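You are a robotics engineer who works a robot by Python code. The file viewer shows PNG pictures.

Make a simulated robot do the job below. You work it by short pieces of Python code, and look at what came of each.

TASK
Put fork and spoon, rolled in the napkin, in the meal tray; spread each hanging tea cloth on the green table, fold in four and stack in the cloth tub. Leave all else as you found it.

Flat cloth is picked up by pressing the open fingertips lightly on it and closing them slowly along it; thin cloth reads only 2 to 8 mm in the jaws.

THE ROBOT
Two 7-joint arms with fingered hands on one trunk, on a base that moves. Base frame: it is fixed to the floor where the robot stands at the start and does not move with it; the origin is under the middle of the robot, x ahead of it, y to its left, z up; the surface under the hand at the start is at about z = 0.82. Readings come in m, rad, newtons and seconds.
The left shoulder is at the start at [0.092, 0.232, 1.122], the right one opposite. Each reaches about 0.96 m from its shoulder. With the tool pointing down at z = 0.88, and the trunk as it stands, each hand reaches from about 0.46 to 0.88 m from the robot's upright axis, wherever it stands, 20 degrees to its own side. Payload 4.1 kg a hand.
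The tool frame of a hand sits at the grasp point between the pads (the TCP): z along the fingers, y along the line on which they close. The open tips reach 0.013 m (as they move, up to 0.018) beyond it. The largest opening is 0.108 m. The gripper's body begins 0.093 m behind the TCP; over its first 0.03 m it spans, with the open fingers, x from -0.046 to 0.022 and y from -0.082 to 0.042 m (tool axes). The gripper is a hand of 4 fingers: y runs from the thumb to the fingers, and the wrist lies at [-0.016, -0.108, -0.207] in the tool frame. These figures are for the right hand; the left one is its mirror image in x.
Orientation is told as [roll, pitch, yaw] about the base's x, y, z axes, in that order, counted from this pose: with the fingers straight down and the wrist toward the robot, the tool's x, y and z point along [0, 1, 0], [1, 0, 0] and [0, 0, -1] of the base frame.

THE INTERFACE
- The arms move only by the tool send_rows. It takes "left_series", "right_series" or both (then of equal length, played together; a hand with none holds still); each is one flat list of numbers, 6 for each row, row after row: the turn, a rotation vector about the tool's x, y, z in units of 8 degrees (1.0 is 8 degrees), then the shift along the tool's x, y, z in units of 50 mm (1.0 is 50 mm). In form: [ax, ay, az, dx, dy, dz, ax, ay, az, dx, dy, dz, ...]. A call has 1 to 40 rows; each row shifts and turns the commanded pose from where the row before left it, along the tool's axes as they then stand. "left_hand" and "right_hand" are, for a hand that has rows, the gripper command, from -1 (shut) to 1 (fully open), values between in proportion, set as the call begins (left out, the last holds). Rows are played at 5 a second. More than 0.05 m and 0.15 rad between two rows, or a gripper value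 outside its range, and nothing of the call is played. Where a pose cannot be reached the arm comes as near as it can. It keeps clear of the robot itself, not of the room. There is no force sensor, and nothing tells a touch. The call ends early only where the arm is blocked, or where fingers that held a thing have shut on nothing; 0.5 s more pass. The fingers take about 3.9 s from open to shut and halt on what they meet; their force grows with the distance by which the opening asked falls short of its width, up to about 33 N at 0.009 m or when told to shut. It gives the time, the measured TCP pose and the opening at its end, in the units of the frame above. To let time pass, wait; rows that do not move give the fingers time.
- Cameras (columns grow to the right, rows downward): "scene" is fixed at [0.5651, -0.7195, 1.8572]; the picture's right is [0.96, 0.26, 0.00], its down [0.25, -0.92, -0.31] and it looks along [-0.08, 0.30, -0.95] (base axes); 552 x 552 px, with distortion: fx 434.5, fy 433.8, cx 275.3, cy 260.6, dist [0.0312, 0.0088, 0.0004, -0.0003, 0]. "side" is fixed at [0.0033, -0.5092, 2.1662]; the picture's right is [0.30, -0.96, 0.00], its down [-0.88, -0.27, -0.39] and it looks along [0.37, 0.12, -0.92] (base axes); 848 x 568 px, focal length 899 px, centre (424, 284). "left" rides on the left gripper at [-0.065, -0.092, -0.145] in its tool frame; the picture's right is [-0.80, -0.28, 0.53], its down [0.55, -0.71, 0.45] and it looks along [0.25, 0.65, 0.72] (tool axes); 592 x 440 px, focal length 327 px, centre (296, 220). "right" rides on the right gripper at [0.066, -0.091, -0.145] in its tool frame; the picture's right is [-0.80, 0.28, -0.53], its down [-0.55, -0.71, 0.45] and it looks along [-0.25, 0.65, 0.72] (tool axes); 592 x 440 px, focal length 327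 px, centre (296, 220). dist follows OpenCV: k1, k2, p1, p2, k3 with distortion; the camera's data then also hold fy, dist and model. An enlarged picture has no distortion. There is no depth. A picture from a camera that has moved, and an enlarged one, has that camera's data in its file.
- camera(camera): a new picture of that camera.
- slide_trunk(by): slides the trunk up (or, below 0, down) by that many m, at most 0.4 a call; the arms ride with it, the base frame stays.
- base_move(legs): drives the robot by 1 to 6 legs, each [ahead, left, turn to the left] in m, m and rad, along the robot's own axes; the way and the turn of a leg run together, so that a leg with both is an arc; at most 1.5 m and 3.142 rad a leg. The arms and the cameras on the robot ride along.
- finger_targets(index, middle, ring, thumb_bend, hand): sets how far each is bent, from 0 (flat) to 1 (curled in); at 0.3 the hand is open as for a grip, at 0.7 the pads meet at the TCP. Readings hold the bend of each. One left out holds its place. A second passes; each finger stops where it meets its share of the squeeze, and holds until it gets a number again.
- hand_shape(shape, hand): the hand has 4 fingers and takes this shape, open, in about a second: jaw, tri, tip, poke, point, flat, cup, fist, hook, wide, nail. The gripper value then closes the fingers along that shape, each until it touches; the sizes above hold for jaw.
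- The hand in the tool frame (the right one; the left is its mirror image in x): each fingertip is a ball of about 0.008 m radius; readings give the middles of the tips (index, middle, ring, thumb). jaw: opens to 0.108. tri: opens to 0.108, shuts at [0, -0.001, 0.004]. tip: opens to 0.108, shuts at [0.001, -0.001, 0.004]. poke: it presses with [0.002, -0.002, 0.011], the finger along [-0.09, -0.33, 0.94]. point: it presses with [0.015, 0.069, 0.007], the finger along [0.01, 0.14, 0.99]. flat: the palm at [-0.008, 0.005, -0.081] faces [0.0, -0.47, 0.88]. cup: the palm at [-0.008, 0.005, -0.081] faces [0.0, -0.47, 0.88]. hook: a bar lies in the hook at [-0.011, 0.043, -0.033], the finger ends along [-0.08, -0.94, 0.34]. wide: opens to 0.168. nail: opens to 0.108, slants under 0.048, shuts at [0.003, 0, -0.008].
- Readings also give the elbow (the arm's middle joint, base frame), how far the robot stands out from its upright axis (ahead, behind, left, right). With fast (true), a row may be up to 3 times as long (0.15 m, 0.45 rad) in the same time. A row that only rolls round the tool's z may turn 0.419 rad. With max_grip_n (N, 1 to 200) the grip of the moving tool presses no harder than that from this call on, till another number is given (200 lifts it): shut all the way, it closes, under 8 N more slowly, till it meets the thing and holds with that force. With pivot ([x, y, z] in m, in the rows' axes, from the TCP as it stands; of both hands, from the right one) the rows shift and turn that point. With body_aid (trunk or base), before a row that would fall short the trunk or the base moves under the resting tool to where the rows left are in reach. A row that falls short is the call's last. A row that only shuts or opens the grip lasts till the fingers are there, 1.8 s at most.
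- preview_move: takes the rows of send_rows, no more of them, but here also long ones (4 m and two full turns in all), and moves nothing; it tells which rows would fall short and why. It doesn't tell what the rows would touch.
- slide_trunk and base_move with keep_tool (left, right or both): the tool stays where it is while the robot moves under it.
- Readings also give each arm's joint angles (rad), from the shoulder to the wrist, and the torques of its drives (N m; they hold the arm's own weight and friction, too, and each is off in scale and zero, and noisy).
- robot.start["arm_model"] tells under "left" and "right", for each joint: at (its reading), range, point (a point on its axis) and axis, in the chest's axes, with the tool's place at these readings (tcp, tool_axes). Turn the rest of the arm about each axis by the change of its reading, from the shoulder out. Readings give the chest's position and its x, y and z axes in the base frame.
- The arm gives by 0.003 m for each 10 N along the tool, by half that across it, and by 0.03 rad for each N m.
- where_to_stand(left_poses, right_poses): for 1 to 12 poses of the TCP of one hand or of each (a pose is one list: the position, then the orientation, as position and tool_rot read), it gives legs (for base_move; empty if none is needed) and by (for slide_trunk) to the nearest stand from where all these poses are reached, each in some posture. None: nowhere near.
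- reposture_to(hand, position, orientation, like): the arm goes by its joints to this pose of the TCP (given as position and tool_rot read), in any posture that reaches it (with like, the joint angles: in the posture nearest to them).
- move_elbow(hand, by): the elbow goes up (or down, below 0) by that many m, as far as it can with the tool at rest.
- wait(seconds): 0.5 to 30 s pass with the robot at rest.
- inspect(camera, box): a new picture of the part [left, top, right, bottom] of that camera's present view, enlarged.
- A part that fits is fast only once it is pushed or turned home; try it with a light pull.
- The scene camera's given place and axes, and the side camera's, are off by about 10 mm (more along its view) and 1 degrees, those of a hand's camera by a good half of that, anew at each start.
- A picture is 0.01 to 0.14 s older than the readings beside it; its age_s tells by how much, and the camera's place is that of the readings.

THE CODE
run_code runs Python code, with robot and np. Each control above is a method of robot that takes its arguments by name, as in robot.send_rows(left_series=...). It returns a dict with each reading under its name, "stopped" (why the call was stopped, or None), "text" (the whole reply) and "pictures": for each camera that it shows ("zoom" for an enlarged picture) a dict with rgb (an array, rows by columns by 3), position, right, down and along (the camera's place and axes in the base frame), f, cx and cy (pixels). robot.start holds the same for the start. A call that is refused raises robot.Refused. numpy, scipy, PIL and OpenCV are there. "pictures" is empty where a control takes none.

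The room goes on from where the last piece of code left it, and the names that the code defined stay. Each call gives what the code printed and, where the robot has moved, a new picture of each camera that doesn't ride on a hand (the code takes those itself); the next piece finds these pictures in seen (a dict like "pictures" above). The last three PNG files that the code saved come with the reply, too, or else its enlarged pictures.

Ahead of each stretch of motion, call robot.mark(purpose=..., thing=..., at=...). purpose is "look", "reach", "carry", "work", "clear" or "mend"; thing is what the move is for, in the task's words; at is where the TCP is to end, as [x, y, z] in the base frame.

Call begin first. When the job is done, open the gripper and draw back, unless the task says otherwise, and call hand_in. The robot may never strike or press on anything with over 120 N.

Request:
begin()

```text
The code runs in /workdir/runs/start0.
time: 0.0
left_position: [0.6749, -0.0048, 1.0332]
left_tool_rot: [0.002, 0.002, 0.002]
left_grip_width: 0.1075
left_shape: jaw
left_bend: [0.3, 0.3, 0.3, 0.3]
left_fingertips: [[-0.0093, 0.061, 0.0043], [0.0102, 0.0605, 0.0038], [0.0279, 0.0616, 0.0007], [0.0067, -0.0617, 0.0018]]
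left_joint angles: [1.656, 0.698, -1.265, 1.848, 1.124, -1.525, 1.508]
left_joint torques: [24.9, 7.89, 11.1, 1.05, -1.53, -0.38, 0.2]
left_elbow: [0.454, 0.336, 1.196]
right_position: [0.4531, -0.5, 1.0174]
right_tool_rot: [0.002, 0.0, 0.0]
right_grip_width: 0.108
right_shape: jaw
right_bend: [0.3, 0.3, 0.3, 0.3]
right_fingertips: [[0.0092, 0.06, 0.0045], [-0.0094, 0.062, 0.0045], [-0.0278, 0.062, -0.0005], [-0.0072, -0.0608, 0.0023]]
right_joint angles: [0.291, 2.449, -0.808, 2.044, -0.534, 0.347, 2.714]
right_joint torques: [7.31, 15.69, 7.35, -3.5, 1.48, -0.88, 0.02]
right_elbow: [0.043, -0.502, 1.378]
trunk travel left (down, up): [-0.606, 0.334]
robot x, y, heading: [0.0005, 0.0014, 0.003]
stands out: [0.76, 0.29, 0.39, 0.63]
chest position: [0.0037, -0.0018, 1.0989]
chest axes: [[1.0, 0.0, -0.0033], [0.0, 1.0, 0.0016], [0.0033, -0.0016, 1.0]]
at 0 s; pictures: scene, side
```

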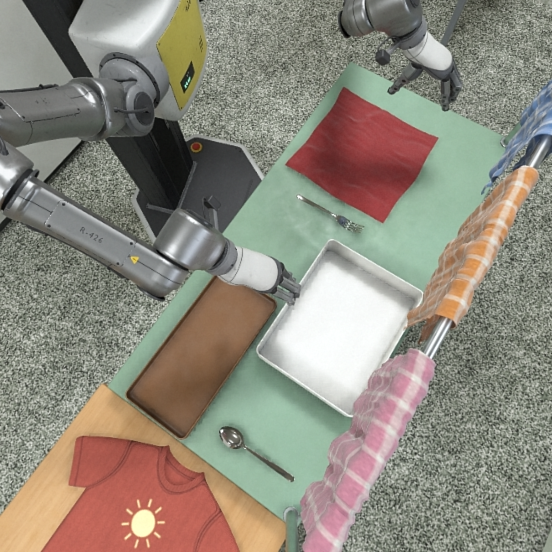

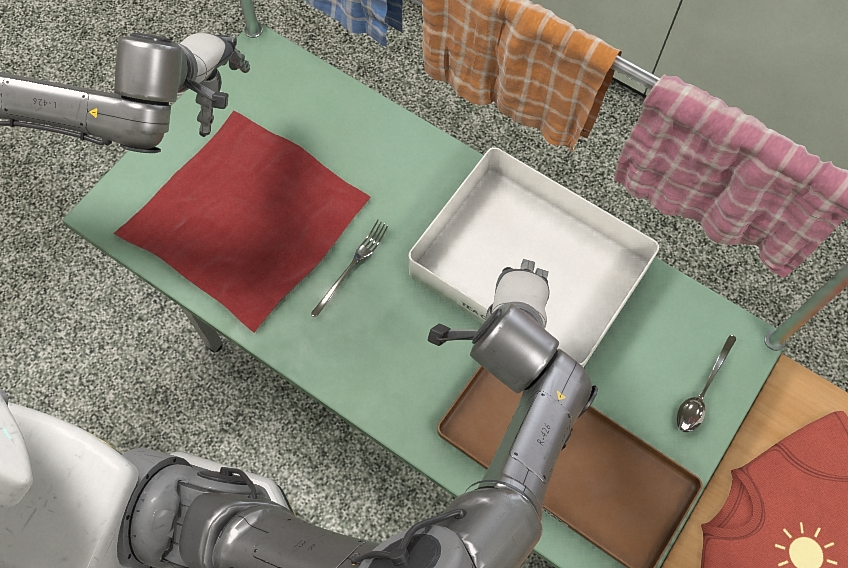

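```python
import numpy as np, cv2, json
from PIL import Image
print(robot.start.keys())
print(robot.start['text'])
for k,v in robot.start['pictures'].items():
    print(k,{a:(b if a!='rgb' else b.shape) for a,b in v.items()})
print(robot.start['arm_model'])
P={}
for c in ['scene','side','left','right']:
    r=robot.camera(camera=c)
    P[c]=r['pictures'][c]
    print(c,{a:(b if a!='rgb' else b.shape) for a,b in P[c].items()})
def save(p,name,s=1):
    im=Image.fromarray(p['rgb'] if isinstance(p,dict) else p)
    if s!=1: im=im.resize((int(im.width*s),int(im.height*s)),Image.LANCZOS)
    im.save(name)
save(P['left'],'l.png',1.5);save(P['right'],'r.png',1.5);save(P['scene'],'sc.png',2)
```

```text
dict_keys(['stopped', 'text', 'time', 'left_position', 'left_tool_rot', 'left_grip_width', 'left_shape', 'left_bend', 'left_fingertips', 'left_joint angles', 'left_joint torques', 'left_elbow', 'right_position', 'right_tool_rot', 'right_grip_width', 'right_shape', 'right_bend', 'right_fingertips', 'right_joint angles', 'right_joint torques', 'right_elbow', 'trunk travel left (down, up)', 'robot x, y, heading', 'stands out', 'chest position', 'chest axes', 'pictures', 'arm_model'])
time: 0.0
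left_position: [0.6749, -0.0048, 1.0332]
left_tool_rot: [0.002, 0.002, 0.002]
left_grip_width: 0.1075
left_shape: jaw
left_bend: [0.3, 0.3, 0.3, 0.3]
left_fingertips: [[-0.0093, 0.061, 0.0043], [0.0102, 0.0605, 0.0038], [0.0279, 0.0616, 0.0007], [0.0067, -0.0617, 0.0018]]
left_joint angles: [1.656, 0.698, -1.265, 1.848, 1.124, -1.525, 1.508]
left_joint torques: [24.9, 7.89, 11.1, 1.05, -1.53, -0.38, 0.2]
left_elbow: [0.454, 0.336, 1.196]
right_position: [0.4531, -0.5, 1.0174]
right_tool_rot: [0.002, 0.0, 0.0]
right_grip_width: 0.108
right_shape: jaw
right_bend: [0.3, 0.3, 0.3, 0.3]
right_fingertips: [[0.0092, 0.06, 0.0045], [-0.0094, 0.062, 0.0045], [-0.0278, 0.062, -0.0005], [-0.0072, -0.0608, 0.0023]]
right_joint angles: [0.291, 2.449, -0.808, 2.044, -0.534, 0.347, 2.714]
right_joint torques: [7.31, 15.69, 7.35, -3.5, 1.48, -0.88, 0.02]
right_elbow: [0.043, -0.502, 1.378]
trunk travel left (down, up): [-0.606, 0.334]
robot x, y, heading: [0.0005, 0.0014, 0.003]
stands out: [0.76, 0.29, 0.39, 0.63]
chest position: [0.0037, -0.0018, 1.0989]
chest axes: [[1.0, 0.0, -0.0033], [0.0, 1.0, 0.0016], [0.0033, -0.0016, 1.0]]
scene {'position': array([ 0.5651, -0.7195,  1.8572]), 'right': array([0.9645, 0.264 , 0.    ]), 'down': array([ 0.2506, -0.9158, -0.3139]), 'along': array([-0.0829,  0.3028, -0.9494]), 'f': 434.5, 'cx': 275.3, 'cy': 260.6, 'fy': 433.8, 'dist': array([ 0.0312,  0.0088,  0.0004, -0.0003,  0.    ]), 'model': 'radial', 'age_s': 0.057, 'rgb': (552, 552, 3)}
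right {'position': array([ 0.3618, -0.4349,  1.1617]), 'right': array([ 0.2829, -0.7985,  0.5314]), 'down': array([-0.7061, -0.5483, -0.4481]), 'along': array([ 0.6492, -0.2484, -0.7189]), 'f': 327.1, 'cx': 296.0, 'cy': 220.0, 'age_s': 0.015, 'rgb': (440, 592, 3)}
left {'position': array([ 0.5838, -0.0712,  1.1778]), 'right': array([-0.283 , -0.7975, -0.5328]), 'down': array([-0.7067,  0.549 , -0.4463]), 'along': array([ 0.6485,  0.2503, -0.719 ]), 'f': 327.1, 'cx': 296.0, 'cy': 220.0, 'age_s': 0.015, 'rgb': (440, 592, 3)}
side {'position': array([ 0.0033, -0.5092,  2.1662]), 'right': array([ 0.2958, -0.9552,  0.    ]), 'down': array([-0.88  , -0.2725, -0.3889]), 'along': array([ 0.3715,  0.1151, -0.9213]), 'f': 899.2, 'cx': 424.0, 'cy': 284.0, 'age_s': 0.084, 'rgb': (568, 848, 3)}
{'left': {'at': [1.65684, 0.69813, -1.26606, 1.84761, 1.12399, -1.52524, 1.50796], 'range': [[-1.15192, 2.96706], [-0.40143, 2.56563], [-2.56563, 2.56563], [0.03491, 2.51327], [-2.86234, 2.86234], [-2.00713, 2.00713], [-3.00197, 3.00197]], 'point': [[0.0663, 0.1674, 0.0003], [0.0879, 0.2341, 0.0228], [0.1933, 0.274, 0.0449], [0.4501, 0.3375, 0.0984], [0.4892, 0.2346, 0.1052], [0.5586, 0.0151, 0.1455], [0.592, 0.015, 0.1017]], 'axis': [[0.001, -0.9558, -0.294], [-0.0891, -0.2929, 0.952], [-0.9178, -0.3472, -0.1927], [0.2011, 0.0121, -0.9795], [-0.0786, 0.9969, -0.0039], [-0.7937, -0.065, -0.6049], [-0.6062, 0.001, 0.7953]], 'slides': [False, False, False, False, False, False, False], 'tcp': [0.668, -0.0014, -0.0609], 'tool_axes': [[-0.0012, 1.0, -0.0021], [1.0, 0.0012, 0.0055], [0.0055, -0.0021, -1.0]]}, 'right': {'at': [0.29147, 2.44835, -0.80861, 2.04413, -0.5332, 0.34784, 2.71364], 'range': [[-1.15192, 2.96706], [-0.40143, 2.56563], [-2.56563, 2.56563], [0.03491, 2.51327], [-2.86234, 2.86234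], [-2.00713, 2.00713], [-3.00197, 3.00197]], 'point': [[0.0663, -0.1639, 0.0008], [0.0726, -0.2372, 0.0018], [0.0543, -0.3112, 0.0877], [0.0379, -0.4995, 0.2804], [0.1318, -0.5397, 0.2389], [0.3367, -0.5124, 0.1298], [0.3701, -0.5125, 0.0861]], 'axis': [[-0.001, -0.9549, 0.2971], [-0.9569, -0.0854, -0.2776], [-0.1594, -0.6446, 0.7477], [0.5244, 0.5864, 0.6173], [0.8171, -0.1428, -0.5585], [0.3299, 0.9103, 0.25], [0.607, -0.0018, -0.7947]], 'slides': [False, False, False, False, False, False, False], 'tcp': [0.4463, -0.4967, -0.0765], 'tool_axes': [[0.0001, 1.0, -0.0021], [1.0, -0.0001, 0.0065], [0.0065, -0.0021, -1.0]]}}
scene {'position': array([ 0.5651, -0.7195,  1.8572]), 'right': array([0.9645, 0.264 , 0.    ]), 'down': array([ 0.2506, -0.9158, -0.3139]), 'along': array([-0.0829,  0.3028, -0.9494]), 'f': 434.5, 'cx': 275.3, 'cy': 260.6, 'fy': 433.8, 'dist': array([ 0.0312,  0.0088,  0.0004, -0.0003,  0.    ]), 'model': 'radial', 'age_s': 0.057, 'rgb': (552, 552, 3)}
side {'position': array([ 0.0033, -0.5092,  2.1662]), 'right': array([ 0.2958, -0.9552,  0.    ]), 'down': array([-0.88  , -0.2725, -0.3889]), 'along': array([ 0.3715,  0.1151, -0.9213]), 'f': 899.2, 'cx': 424.0, 'cy': 284.0, 'age_s': 0.084, 'rgb': (568, 848, 3)}
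left {'position': array([ 0.5838, -0.0712,  1.1778]), 'right': array([-0.283 , -0.7975, -0.5328]), 'down': array([-0.7067,  0.549 , -0.4463]), 'along': array([ 0.6485,  0.2503, -0.719 ]), 'f': 327.1, 'cx': 296.0, 'cy': 220.0, 'age_s': 0.015, 'rgb': (440, 592, 3)}
right {'position': array([ 0.3618, -0.4349,  1.1617]), 'right': array([ 0.2829, -0.7985,  0.5314]), 'down': array([-0.7061, -0.5483, -0.4481]), 'along': array([ 0.6492, -0.2484, -0.7189]), 'f': 327.1, 'cx': 296.0, 'cy': 220.0, 'age_s': 0.015, 'rgb': (440, 592, 3)}
at 0 s; pictures: l.png, r.png, sc.png
```

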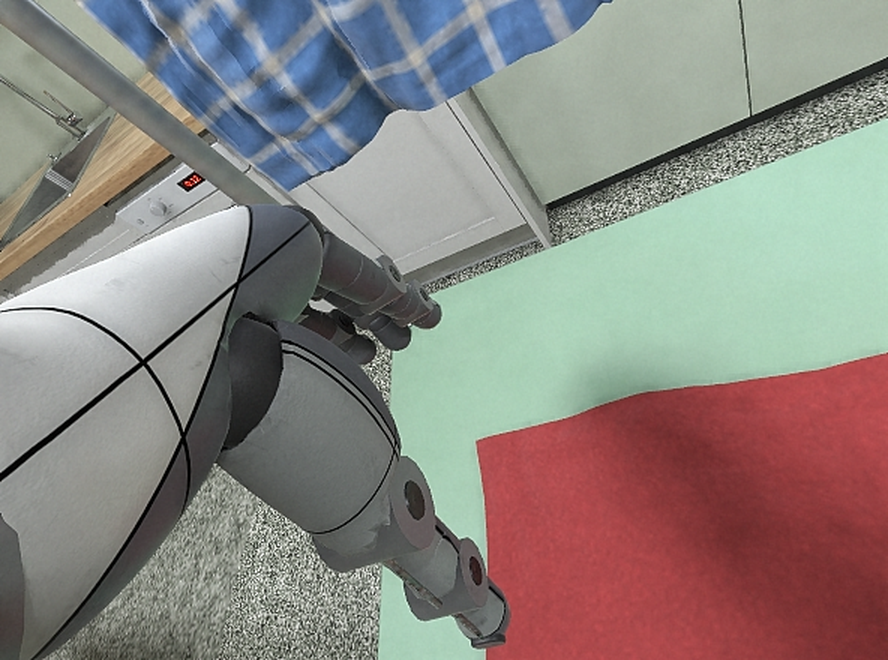

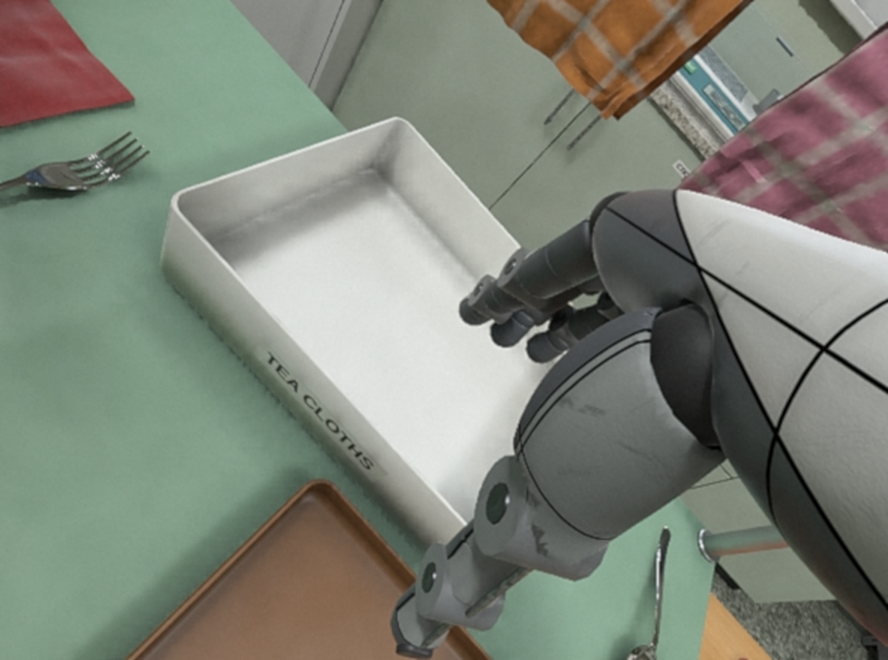

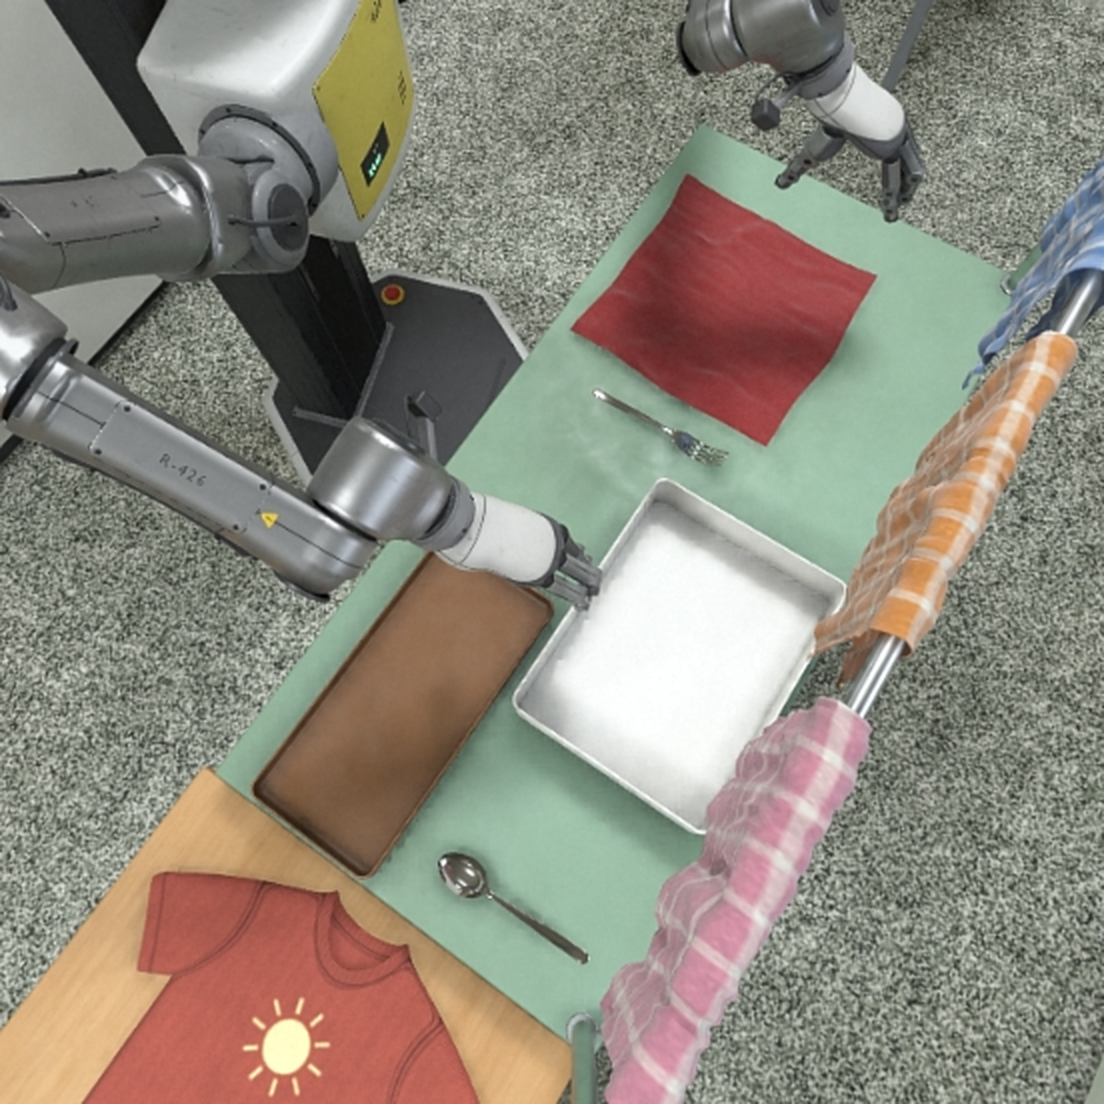

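```python
def ray(p,u,v):
    fx=p['f'];fy=p.get('fy',fx)
    if 'dist' in p and p['dist'] is not None:
        K=np.array([[fx,0,p['cx']],[0,fy,p['cy']],[0,0,1.]])
        x,y=cv2.undistortPoints(np.array([[[u,v]]],float),K,np.array(p['dist'],float))[0,0]
    else:
        x=(u-p['cx'])/fx;y=(v-p['cy'])/fy
    d=np.array(p['right'])*x+np.array(p['down'])*y+np.array(p['along'])
    return np.array(p['position'],float),d/np.linalg.norm(d)
def onz(p,u,v,z=0.82):
    o,d=ray(p,u,v);return o+d*(z-o[2])/d[2]
def proj(p,X):
    X=np.atleast_2d(np.array(X,float))-p['position']
    x=X@p['right'];y=X@p['down'];z=X@p['along']
    x=x/z;y=y/z
    if 'dist' in p and p['dist'] is not None:
        k1,k2,p1,p2,k3=p['dist'];r2=x*x+y*y;s=1+k1*r2+k2*r2**2+k3*r2**3
        x,y=x*s+2*p1*x*y+p2*(r2+2*x*x),y*s+p1*(r2+2*y*y)+2*p2*x*y
    return np.stack([p['cx']+p['f']*x,p['cy']+p.get('fy',p['f'])*y],-1)
def tri(*obs):
    A=np.zeros((3,3));b=np.zeros(3);rs=[]
    for p,u,v in obs:
        o,d=ray(p,u,v);M=np.eye(3)-np.outer(d,d);A+=M;b+=M@o;rs.append((o,M))
    X=np.linalg.solve(A,b)
    return X.round(4),[round(float(np.linalg.norm(M@(X-o))),4) for o,M in rs]
np.set_printoptions(precision=4,suppress=True,linewidth=150)
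S,D,L,R=P['scene'],P['side'],P['left'],P['right']
pts={'nap NL':((344,87.5),(114,234)),'nap FL':((438.5,137.5),(234,111)),'nap FR':((383.5,222.5),(370,198)),'nap NR':((286,164.5),(255,332)),
'fork end':((297.5,196),(313,316)),'table NL':((351,62),(64,219)),'spoon end':((293,480),(733,336)),'tub NL':((331,239.5),(410,256)),
'post R':((291,513),(775,342)),'post L':((505,143),(254,32))}
for k,(a,b) in pts.items():
    print(k,tri((S,*a),(D,*b)),onz(S,*a),onz(D,*b))
# ortho view
def ortho(p,x0,x1,y0,y1,z=0.82,res=0.001):
    xs=np.arange(x1,x0,-res);ys=np.arange(y1,y0,-res)
    Y,X=np.meshgrid(ys,xs)
    uv=proj(p,np.stack([X.ravel(),Y.ravel(),np.full(X.size,z)],-1)).astype(np.float32)
    im=cv2.remap(p['rgb'],uv[:,0].reshape(X.shape),uv[:,1].reshape(X.shape),cv2.INTER_CUBIC)
    return im
def grid(im,x0,x1,y0,y1,res,step=0.1):
    im=im.copy()
    for x in np.arange(np.ceil(x0/step)*step,x1,step):
        r=int(round((x1-x)/res));cv2.line(im,(0,r),(12,r),(255,255,0),1);cv2.putText(im,'%.2f'%x,(14,r+4),0,0.4,(255,255,0),1)
        for y in np.arange(np.ceil(y0/step)*step,y1,step):
            c=int(round((y1-y)/res));cv2.drawMarker(im,(c,r),(255,255,0),cv2.MARKER_CROSS,6,1)
    for y in np.arange(np.ceil(y0/step)*step,y1,step):
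        c=int(round((y1-y)/res));cv2.putText(im,'%.2f'%y,(c-15,12),0,0.4,(255,255,0),1)
    return im
B=(0.0,1.1,-1.2,0.3)
save(grid(ortho(S,*B,res=0.00125),*B,0.00125),'o1.png');save(grid(ortho(D,*B,res=0.00125),*B,0.00125),'o2.png')
```

```text
nap NL (array([0.5176, 0.2311, 0.736 ]), [0.0107, 0.0107]) [0.5266 0.1706 0.82  ] [0.4798 0.1784 0.82  ]
nap FL (array([0.8244, 0.1265, 0.7349]), [0.0135, 0.0135]) [0.8137 0.0751 0.82  ] [0.764  0.0782 0.82  ]
nap FR (array([ 0.7248, -0.1774,  0.7246]), [0.0099, 0.0099]) [ 0.7168 -0.2147  0.82  ] [ 0.6701 -0.2069  0.82  ]
nap NR (array([ 0.4157, -0.0779,  0.7402]), [0.0084, 0.0084]) [ 0.43   -0.1161  0.82  ] [ 0.3876 -0.109   0.82  ]
fork end (array([ 0.4735, -0.1608,  0.7306]), [0.0064, 0.0064]) [ 0.4836 -0.1995  0.82  ] [ 0.4405 -0.1877  0.82  ]
table NL (array([0.5175, 0.327 , 0.74  ]), [0.0111, 0.0111]) [0.5266 0.2637 0.82  ] [0.4806 0.2703 0.82  ]
spoon end (array([ 0.6505, -0.8651,  0.7172]), [0.0045, 0.0045]) [ 0.6417 -0.8559  0.82  ] [ 0.6056 -0.8357  0.82  ]
tub NL (array([ 0.5941, -0.2983,  0.8122]), [0.0056, 0.0056]) [ 0.5967 -0.2963  0.82  ] [ 0.5871 -0.3042  0.82  ]
post R (array([ 0.6624, -0.9337,  0.7152]), [0.0024, 0.0024]) [ 0.653  -0.9162  0.82  ] [ 0.6152 -0.9009  0.82  ]
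post L (array([1.0148, 0.1618, 0.7273]), [0.0151, 0.0151]) [0.9897 0.1034 0.82  ] [0.935  0.1074 0.82  ]
at 0 s; pictures: o1.png, o2.png
```

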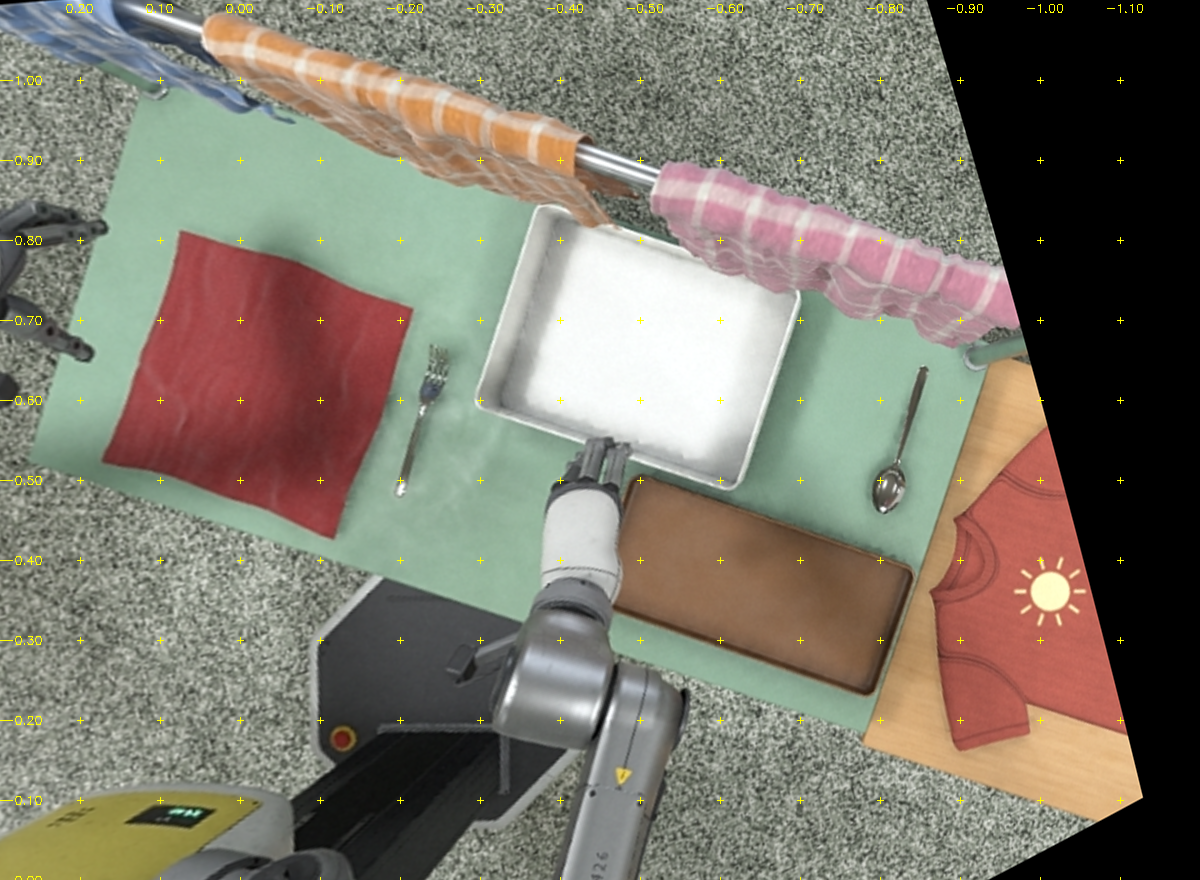

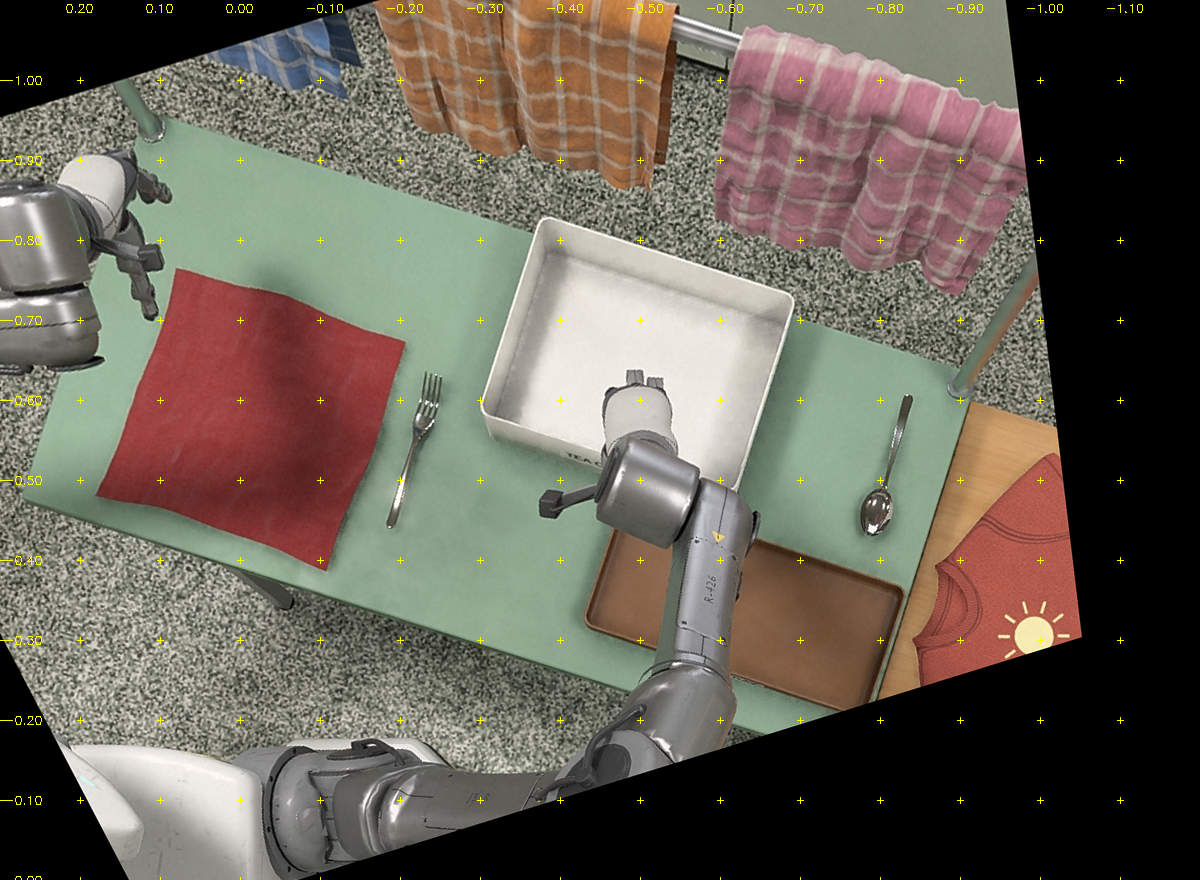

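```python
def zoom(c,box):
    r=robot.inspect(camera=c,box=list(box));return r['pictures']['zoom']
Z={}
Z['s1']=zoom('scene',(270,40,470,240))
Z['d1']=zoom('side',(90,20,410,340))
Z['s2']=zoom('scene',(230,220,440,430))
for k in Z: print(k,{a:(b if a!='rgb' else b.shape) for a,b in Z[k].items()})
```

```text
s1 {'position': array([ 0.5651, -0.7195,  1.8572]), 'right': array([0.9645, 0.264 , 0.    ]), 'down': array([ 0.2506, -0.9158, -0.3139]), 'along': array([-0.0829,  0.3028, -0.9494]), 'f': 1206.7, 'cx': 14.5, 'cy': 608.9, 'age_s': 0.057, 'rgb': (552, 552, 3)}
d1 {'position': array([ 0.0033, -0.5092,  2.1662]), 'right': array([ 0.2958, -0.9552,  0.    ]), 'down': array([-0.88  , -0.2725, -0.3889]), 'along': array([ 0.3715,  0.1151, -0.9213]), 'f': 1596.1, 'cx': 732.9, 'cy': 468.6, 'age_s': 0.084, 'rgb': (568, 848, 3)}
s2 {'position': array([ 0.5651, -0.7195,  1.8572]), 'right': array([0.9645, 0.264 , 0.    ]), 'down': array([ 0.2506, -0.9158, -0.3139]), 'along': array([-0.0829,  0.3028, -0.9494]), 'f': 1146.0, 'cx': 119.3, 'cy': 107.1, 'age_s': 0.057, 'rgb': (552, 552, 3)}
at 0 s; pictures: 006_zoom.png, 007_zoom.png, 008_zoom.png
```

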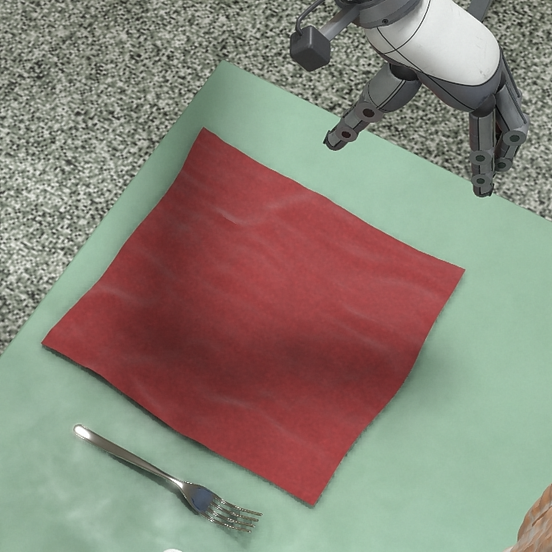

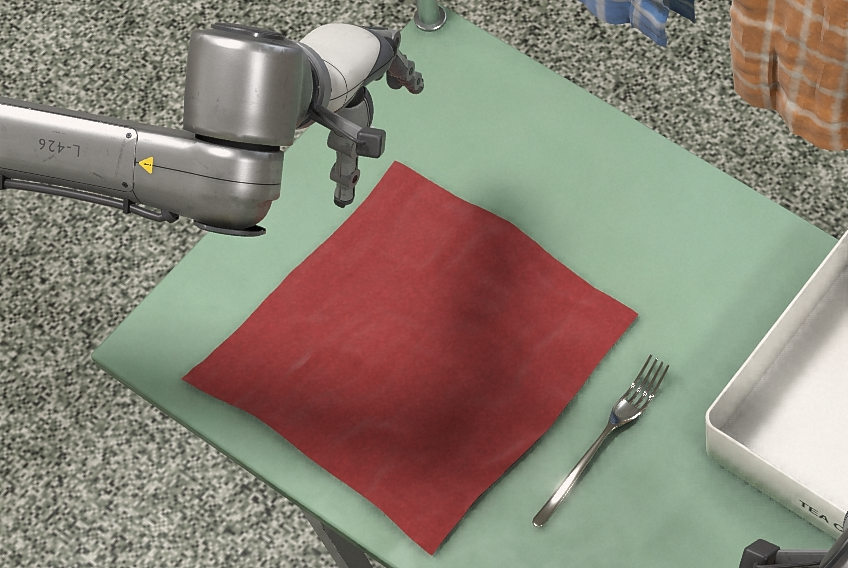

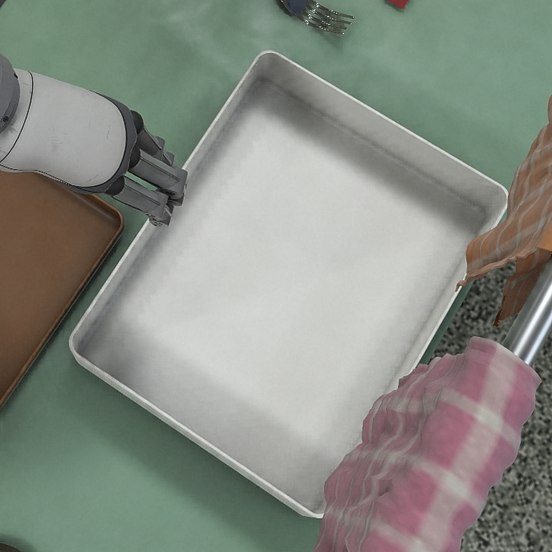

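```python
Z['r1']=zoom('right',(0,0,296,220))
Z['r2']=zoom('right',(250,200,570,440))
Z['l1']=zoom('left',(200,160,576,440))
```

```text
at 0 s; pictures: 009_zoom.png, 010_zoom.png, 011_zoom.png
```

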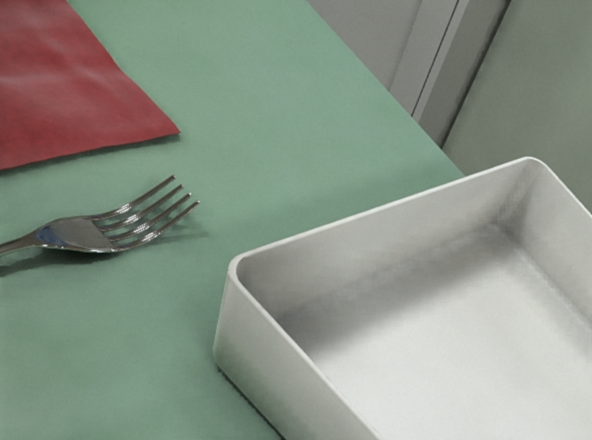

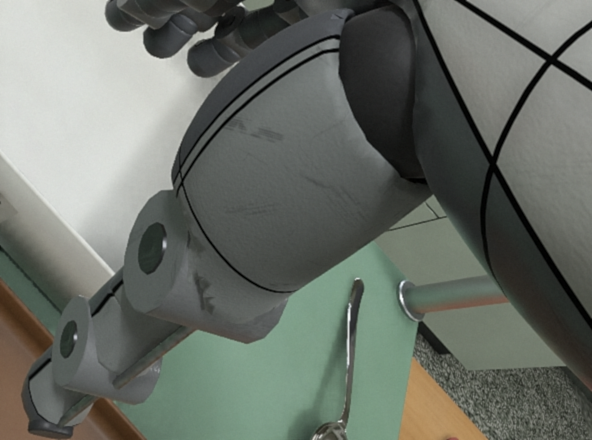

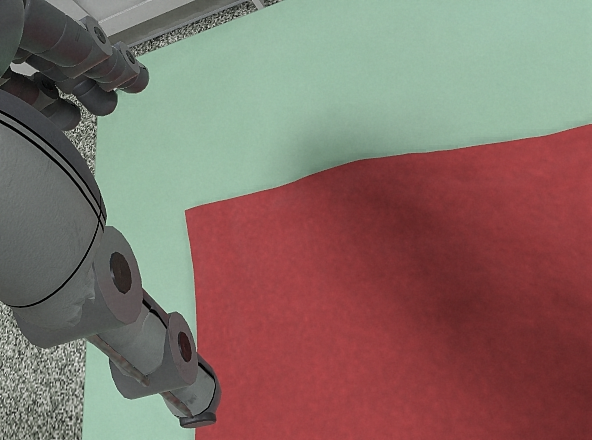

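```python
Z['s3']=zoom('scene',(110,330,330,550))
Z['d2']=zoom('side',(548,300,848,568))
Z['d3']=zoom('side',(380,120,700,400))
```

```text
at 0 s; pictures: 012_zoom.png, 013_zoom.png, 014_zoom.png
```

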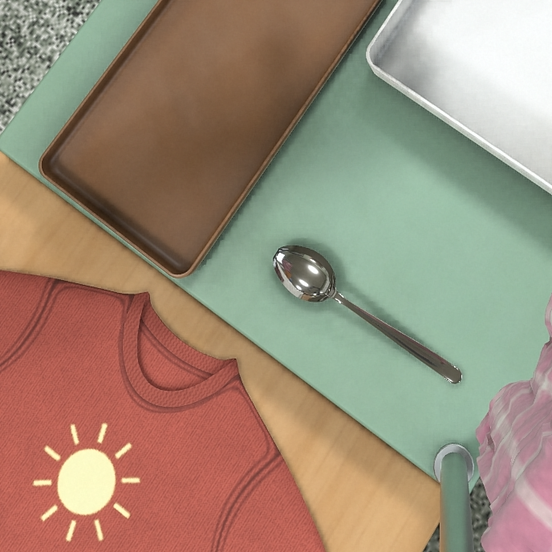

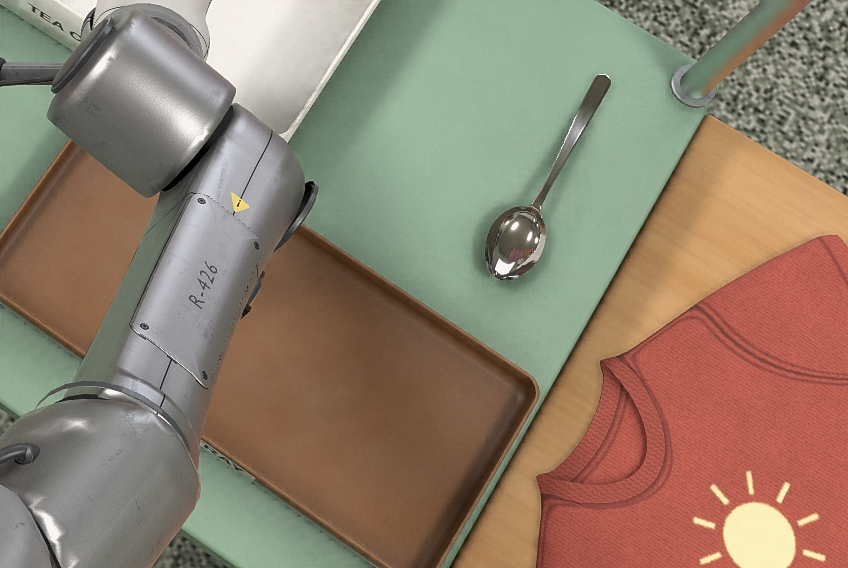

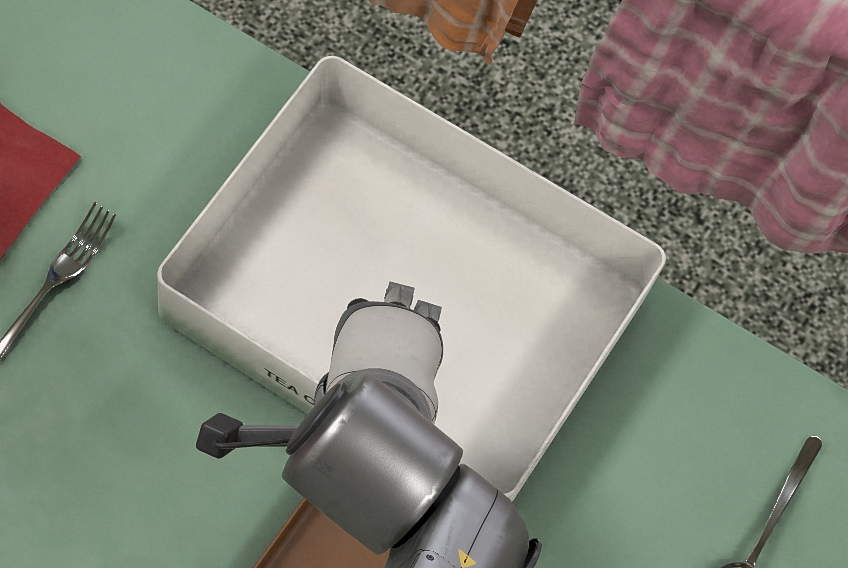

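```python
from scipy.spatial.transform import Rotation as Rot
from scipy.optimize import least_squares
R0=np.array([[0,1,0],[1,0,0],[0,0,-1.]]).T  # columns tool axes
def Rtool(rpy): return Rot.from_euler('xyz',rpy).as_matrix()@R0
def tips(rd,h):
    return np.array(rd[h+'_position'])+np.array(rd[h+'_fingertips'])@Rtool(rd[h+'_tool_rot']).T
CAL={c:np.zeros(6) for c in ['scene','side','left','right']}
def corr(p,c,cal=None):
    v=(cal or CAL)[c];q=dict(p)
    A=np.stack([p['right'],p['down'],p['along']],1)
    U,_,Vt=np.linalg.svd(A);A=U@Vt
    q['position']=np.array(p['position'])+A@v[3:]
    A=A@Rot.from_rotvec(v[:3]).as_matrix()
    q['right'],q['down'],q['along']=A.T
    return q
cam={'s':'scene','d':'side','l':'left','r':'right'}
OBS=[]
def add(z,c,**kw):
    for k,uv in kw.items(): OBS.append((c,z,k,np.array(uv,float)))
add(Z['s1'],'scene',nNL=(204.5,127),nFL=(465.5,269),nFR=(313.5,508),nNR=(41,345),fend=(73.5,429),tNL=(225,60),lth=(332,140),lix=(484,188))
add(Z['d1'],'side',nNL=(182,379),nFL=(395,160),nFR=(638.5,314.5),nNR=(432.5,556),fend=(536,527),tNL=(90,356),lth=(342,199),lix=(416,86),t1=(651,354.5),t4=(669.5,365))
add(Z['r1'],'right',nFR=(180,132),t1=(174,176),t4=(199,202),uNL=(231,263),uFL=(533,157.5))
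add(Z['r2'],'right',send=(359,279),postR=(410,301))
add(Z['l1'],'left',nFL=(185.5,210))
add(Z['s3'],'scene',send=(461,379),stip=(275,253),ca=(148,292),cb=(236,359),postR=(454,464),yFR=(183,275),sun=(86,481.5))
add(Z['d2'],'side',send=(603.5,74.5),stip=(497,279),ca=(538,475),cb=(601,360),postR=(692,85),yFR=(538,384),sun=(761,537))
add(Z['d3'],'side',uNL=(159.5,274),uFL=(329,57),uFR=(665,254))
add(Z['s2'],'scene',uNL=(266,52),uFL=(507,193))
tl=tips(robot.start,'left')
KNOWN={'lth':(tl[3],0.003),'lix':(tl[0],0.003)}
PLANE={'nNL':(0.002,0.002),'nFL':(0.002,0.002),'nFR':(0.002,0.002),'nNR':(0.002,0.002),'tNL':(0,0.002),'postR':(0.004,0.003),'fend':(0.003,0.003),'send':(0.003,0.003)}
def BA(verbose=True):
    global CAL,PT,ZT
    from collections import Counter
    cnt=Counter(o[2] for o in OBS)
    names=[n for n in cnt if cnt[n]>1 or n in KNOWN]
    cs=list(CAL)
    X0=[]
    for n in names:
        if n in KNOWN: X0.append(KNOWN[n][0])
        else: X0.append(tri(*[(corr(z,c),*uv) for c,z,k,uv in OBS if k==n])[0])
    x0=np.concatenate([np.concatenate([CAL[c] for c in cs]),[0.74],np.ravel(X0)])
    def res(x,det=False):
        cal={c:x[6*i:6*i+6] for i,c in enumerate(cs)};zt=x[24];X=dict(zip(names,x[25:].reshape(-1,3)));r=[]
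        for c,z,k,uv in OBS:
            if k in X:
                q=corr(z,c,cal);dist=np.linalg.norm(X[k]-q['position'])
                e=(proj(q,X[k])[0]-uv)/z['f']*dist
                if det: print(c,k,(e*1000).round(1))
                r+=list(e/(0.0012 if c in('scene','side') else 0.0008))
        for c in cs:
            s=1 if c in('scene','side') else 0.55
            r+=list(cal[c][:3]/(0.012*s))+list(cal[c][3:]/(np.array([.007,.007,.012])*s))
        for k,(p,s) in KNOWN.items():
            if k in X: r+=list((X[k]-p)/s)
        for k,(h,s) in PLANE.items():
            if k in X: r.append((X[k][2]-zt-h)/s)
        return np.array(r)
    s=least_squares(res,x0,loss='soft_l1',f_scale=2)
    x=s.x;CAL={c:x[6*i:6*i+6] for i,c in enumerate(cs)};ZT=x[24];PT=dict(zip(names,x[25:].reshape(-1,3)))
    sd=np.sqrt(np.diag(np.linalg.inv(s.jac.T@s.jac)))
    print('cost',s.cost,'zt',ZT,sd[24])
    for c in cs: print(c,CAL[c])
    if verbose:
        res(x,True)
    for i,n in enumerate(names): print(n,PT[n],sd[25+3*i:28+3*i])
BA()
```

```text
cost 10.409163113895572 zt 0.821414109730962 0.004136712583774021
scene [ 0.0033 -0.0259  0.0052 -0.0018 -0.0026  0.0047]
side [ 0.0039  0.0112  0.0063  0.0019 -0.0005 -0.0049]
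left [ 0.0002 -0.0002  0.     -0.0002 -0.0001  0.0001]
right [ 0.0027 -0.0052 -0.0001 -0.0009 -0.001   0.0007]
scene nNL [0.1 0.9]
scene nFL [0.5 0.4]
scene nFR [ 0.4 -0.6]
scene nNR [ 0.2 -0.3]
scene fend [ 0.  -0.4]
scene tNL [-1.2 -0.5]
scene lth [ 0.3 -0.3]
scene lix [-0.5  0.5]
side nNL [-0.7 -0.1]
side nFL [-0.4  0.5]
side nFR [0.7 0.1]
side nNR [0.2 0.2]
side fend [0.4 0.1]
side tNL [ 0.5 -1.2]
side lth [0.3 0.1]
side lix [-0.5 -0.5]
side t1 [ 0.6 -0.3]
side t4 [ 0. -0.]
right nFR [-0.1  0.1]
right t1 [-0.2  0. ]
right t4 [-0.  0.]
right uNL [ 0.  -0.2]
right uFL [0.4 0.1]
right send [-0.1  0.2]
right postR [-0.  -0.2]
left nFL [-0. -0.]
scene send [ 0.4 -0.7]
scene stip [-0.2  0.3]
scene ca [-0.   0.1]
scene cb [ 0.1 -0.2]
scene postR [-0.6  0.2]
scene yFR [-0.4  0.6]
scene sun [ 0.1 -0.2]
side send [ 0.9 -0.2]
side stip [-0.3 -0.2]
side ca [-0.1 -0. ]
side cb [0.2 0.1]
side postR [-0.1  0. ]
side yFR [-0.6 -0.3]
side sun [0.2 0.1]
side uNL [0.3 1.3]
side uFL [-1.5  0.3]
scene uNL [ 0.6 -0.1]
scene uFL [0.2 0.3]
nNL [0.4941 0.1639 0.8245] [0.0028 0.0038 0.0044]
nFL [0.7788 0.0617 0.8243] [0.0031 0.0032 0.0043]
nFR [ 0.6841 -0.2253  0.8236] [0.0029 0.0025 0.0042]
nNR [ 0.397  -0.124   0.8233] [0.0027 0.0029 0.0044]
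fend [ 0.4502 -0.2036  0.8236] [0.0027 0.0027 0.0046]
tNL [0.4945 0.2588 0.8196] [0.003  0.0043 0.0046]
lth [0.6115 0.0017 1.0306] [0.002  0.0021 0.0024]
lix [ 0.7375 -0.0147  1.0296] [0.0022 0.0021 0.0024]
t1 [ 0.6409 -0.2521  0.8364] [0.0036 0.0028 0.0051]
t4 [ 0.6343 -0.2718  0.8378] [0.0037 0.0028 0.0052]
uNL [ 0.5658 -0.3304  0.8965] [0.0028 0.0024 0.0039]
uFL [ 0.7928 -0.4033  0.8955] [0.0036 0.0026 0.004 ]
send [ 0.614  -0.8542  0.8243] [0.0046 0.0052 0.0044]
postR [ 0.6239 -0.9181  0.8255] [0.0049 0.0057 0.0045]
stip [ 0.4322 -0.8017  0.8351] [0.0043 0.005  0.0056]
ca [ 0.3206 -0.8708  0.7664] [0.0047 0.0058 0.0062]
cb [ 0.4167 -0.9021  0.7647] [0.0048 0.0059 0.0063]
yFR [ 0.3631 -0.8388  0.8484] [0.0044 0.0053 0.0055]
sun [ 0.3219 -1.0284  0.7732] [0.0053 0.0069 0.0063]
at 0 s; pictures: none, as the robot has not moved
```

```python
Sc,Dc,Lc,Rc=[corr(P[c],c) for c in ['scene','side','left','right']]
for k,p,uv in [('edge',Sc,(106,385)),('edge',Sc,(351,62)),('edge',Sc,(290,520)),('edge',Dc,(782,353)),('edge',Dc,(262,25)),('edge',Dc,(64,219)),('edge',Dc,(540,553)),('edge',Dc,(660,259))]:
    print(uv,onz(p,*uv,0.821))
Z['s4']=zoom('scene',(372,60,552,350))
Z['d4']=zoom('side',(290,0,650,180))
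Z['d5']=zoom('side',(580,30,848,300))
```

```text
(106, 385) [ 0.1493 -0.7813  0.821 ]
(351, 62) [0.494  0.2563 0.821 ]
(290, 520) [ 0.6245 -0.9281  0.821 ]
(782, 353) [ 0.6078 -0.9341  0.821 ]
(262, 25) [0.9718 0.0812 0.821 ]
(64, 219) [0.4964 0.2557 0.821 ]
(540, 553) [ 0.2001 -0.6388  0.821 ]
(660, 259) [ 0.7137 -0.7178  0.821 ]
at 0 s; pictures: 015_zoom.png, 016_zoom.png, 017_zoom.png
```

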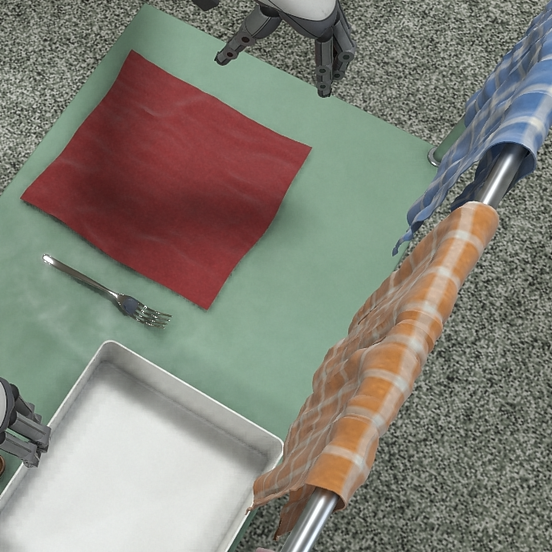

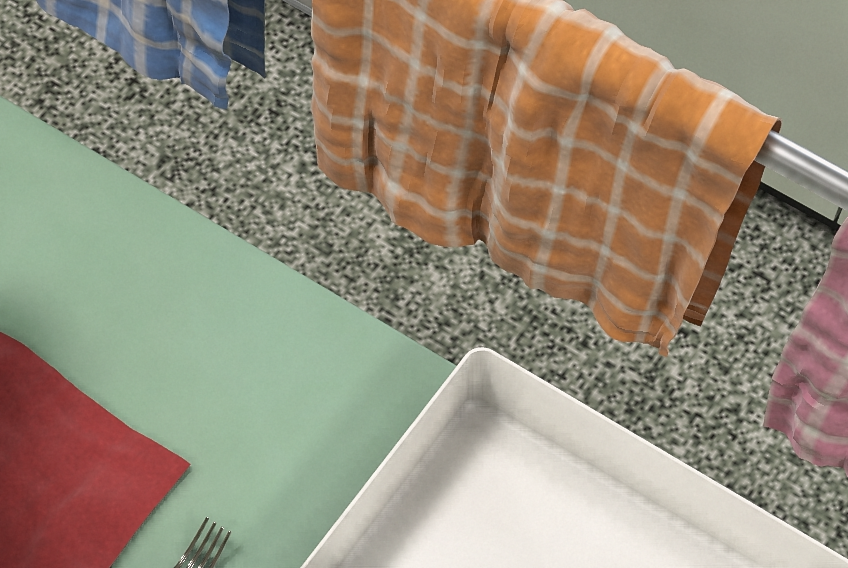

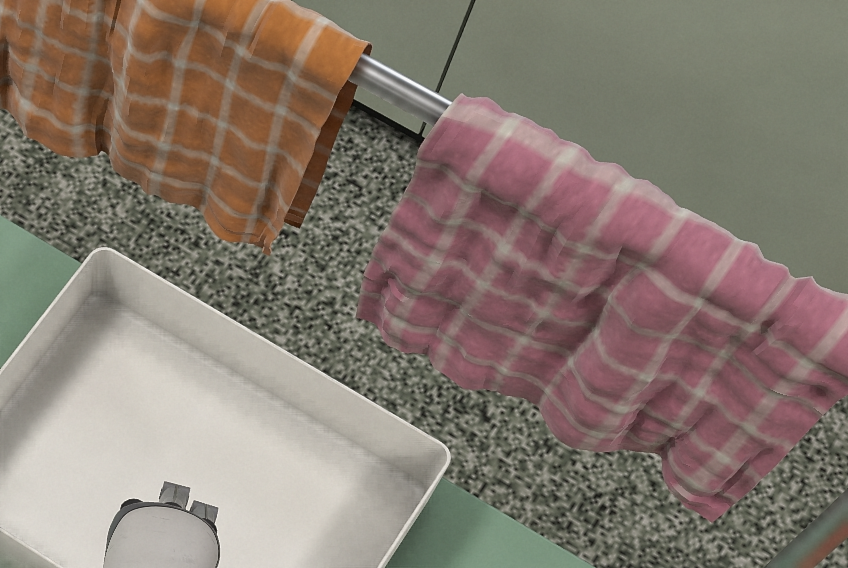

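```python
TH=np.radians(-18.4)
RT=Rot.from_euler('z',TH).as_matrix()
def T(p): return np.array(p,float)@RT      # base->table
def Bf(p): return np.array(p,float)@RT.T   # table->base
for k in PT: print(k,T(PT[k]))
for uv,p in [((106,385),Sc),((351,62),Sc),((782,353),Dc),((262,25),Dc),((540,553),Dc),((660,259),Dc),((254,32),Dc)]: print(uv,T(onz(p,*uv,0.821)))
s4,d4,d5,s2,d3=corr(Z['s4'],'scene'),corr(Z['d4'],'side'),corr(Z['d5'],'side'),corr(Z['s2'],'scene'),corr(Z['d3'],'side')
def tt(n,*o):
    X,e=tri(*o);print(n,T(X),e);return T(X)
tt('orange front R',(s4,249,510),(d4,665,355),(Rc,603/1.5,120/1.5))
tt('orange back R',(s4,276,540),(d4,703,324))
tt('blue front R',(s4,393,255),(d4,226,109))
tt('orange top R',(s4,337,497),(d4,776,119))
tt('pink front L',(d5,357,318),(Rc,679/1.5,186/1.5))
tt('pink front R',(d5,714,521),(Sc,301,502))
def orthoT(p,x0,x1,y0,y1,z=0.821,res=0.001):
    xs=np.arange(x1,x0,-res);ys=np.arange(y1,y0,-res)
    Y,X=np.meshgrid(ys,xs)
    uv=proj(p,Bf(np.stack([X.ravel(),Y.ravel(),np.full(X.size,z)],-1))).astype(np.float32)
    return cv2.remap(p['rgb'],uv[:,0].reshape(X.shape),uv[:,1].reshape(X.shape),cv2.INTER_CUBIC)
def vertT(p,x,y0,y1,z0,z1,res=0.001):
    zs=np.arange(z1,z0,-res);ys=np.arange(y1,y0,-res)
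    Y,Zz=np.meshgrid(ys,zs)
    Pn=Bf(np.stack([np.full(Y.size,x),Y.ravel(),Zz.ravel()],-1))
    uv=proj(p,Pn).astype(np.float32)
    uv[(Pn-p['position'])@p['along']<0.02]=-100
    return cv2.remap(p['rgb'],uv[:,0].reshape(Y.shape),uv[:,1].reshape(Y.shape),cv2.INTER_CUBIC)
B=(0.3,1.0,-0.8,0.5)
save(grid(orthoT(Dc,*B),*B,0.001),'o1.png')
V=(0.8,1.45,-0.8,0.5)
save(np.vstack([grid(vertT(p,0.875,-0.8,0.5,0.8,1.45,0.0013),*V,0.0013) for p in (Dc,Lc)]),'o2.png')
save(np.vstack([grid(vertT(p,0.875,-0.8,0.5,0.8,1.45,0.0013),*V,0.0013) for p in (Sc,Rc)]),'o3.png')
```

```text
nNL [0.4171 0.3115 0.8245]
nFL [0.7195 0.3044 0.8243]
nFR [0.7202 0.0022 0.8236]
nNR [0.4159 0.0076 0.8233]
fend [ 0.4914 -0.0511  0.8236]
tNL [0.3875 0.4017 0.8196]
lth [0.5797 0.1946 1.0306]
lix [0.7045 0.2188 1.0296]
t1 [ 0.6877 -0.0369  0.8364]
t4 [ 0.6877 -0.0577  0.8378]
uNL [ 0.6412 -0.1349  0.8965]
uFL [ 0.8796 -0.1324  0.8955]
send [ 0.8523 -0.6167  0.8243]
postR [ 0.8818 -0.6742  0.8255]
stip [ 0.6632 -0.6243  0.8351]
ca [ 0.579  -0.7251  0.7664]
cb [ 0.6801 -0.7244  0.7647]
yFR [ 0.6093 -0.6813  0.8484]
sun [ 0.6301 -0.8743  0.7732]
(106, 385) [ 0.3883 -0.6942  0.821 ]
(351, 62) [0.3878 0.3992 0.821 ]
(782, 353) [ 0.8716 -0.6945  0.821 ]
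(262, 25) [0.8965 0.3838 0.821 ]
(540, 553) [ 0.3916 -0.543   0.821 ]
(660, 259) [ 0.9038 -0.4558  0.821 ]
(254, 32) [0.8755 0.3857 0.821 ]
orange front R [ 0.8659 -0.2677  1.0344] [0.0038, 0.0015, 0.0024]
orange back R [ 0.9017 -0.2753  1.0313] [0.0011, 0.0011]
blue front R [0.8621 0.0665 1.0316] [0.0007, 0.0007]
orange top R [ 0.8845 -0.2853  1.259 ] [0.001, 0.001]
pink front L [ 0.8518 -0.3439  1.046 ] [0.0035, 0.0035]
pink front R [ 0.8604 -0.6144  1.0358] [0.0004, 0.0004]
at 0 s; pictures: o1.png, o2.png, o3.png
```

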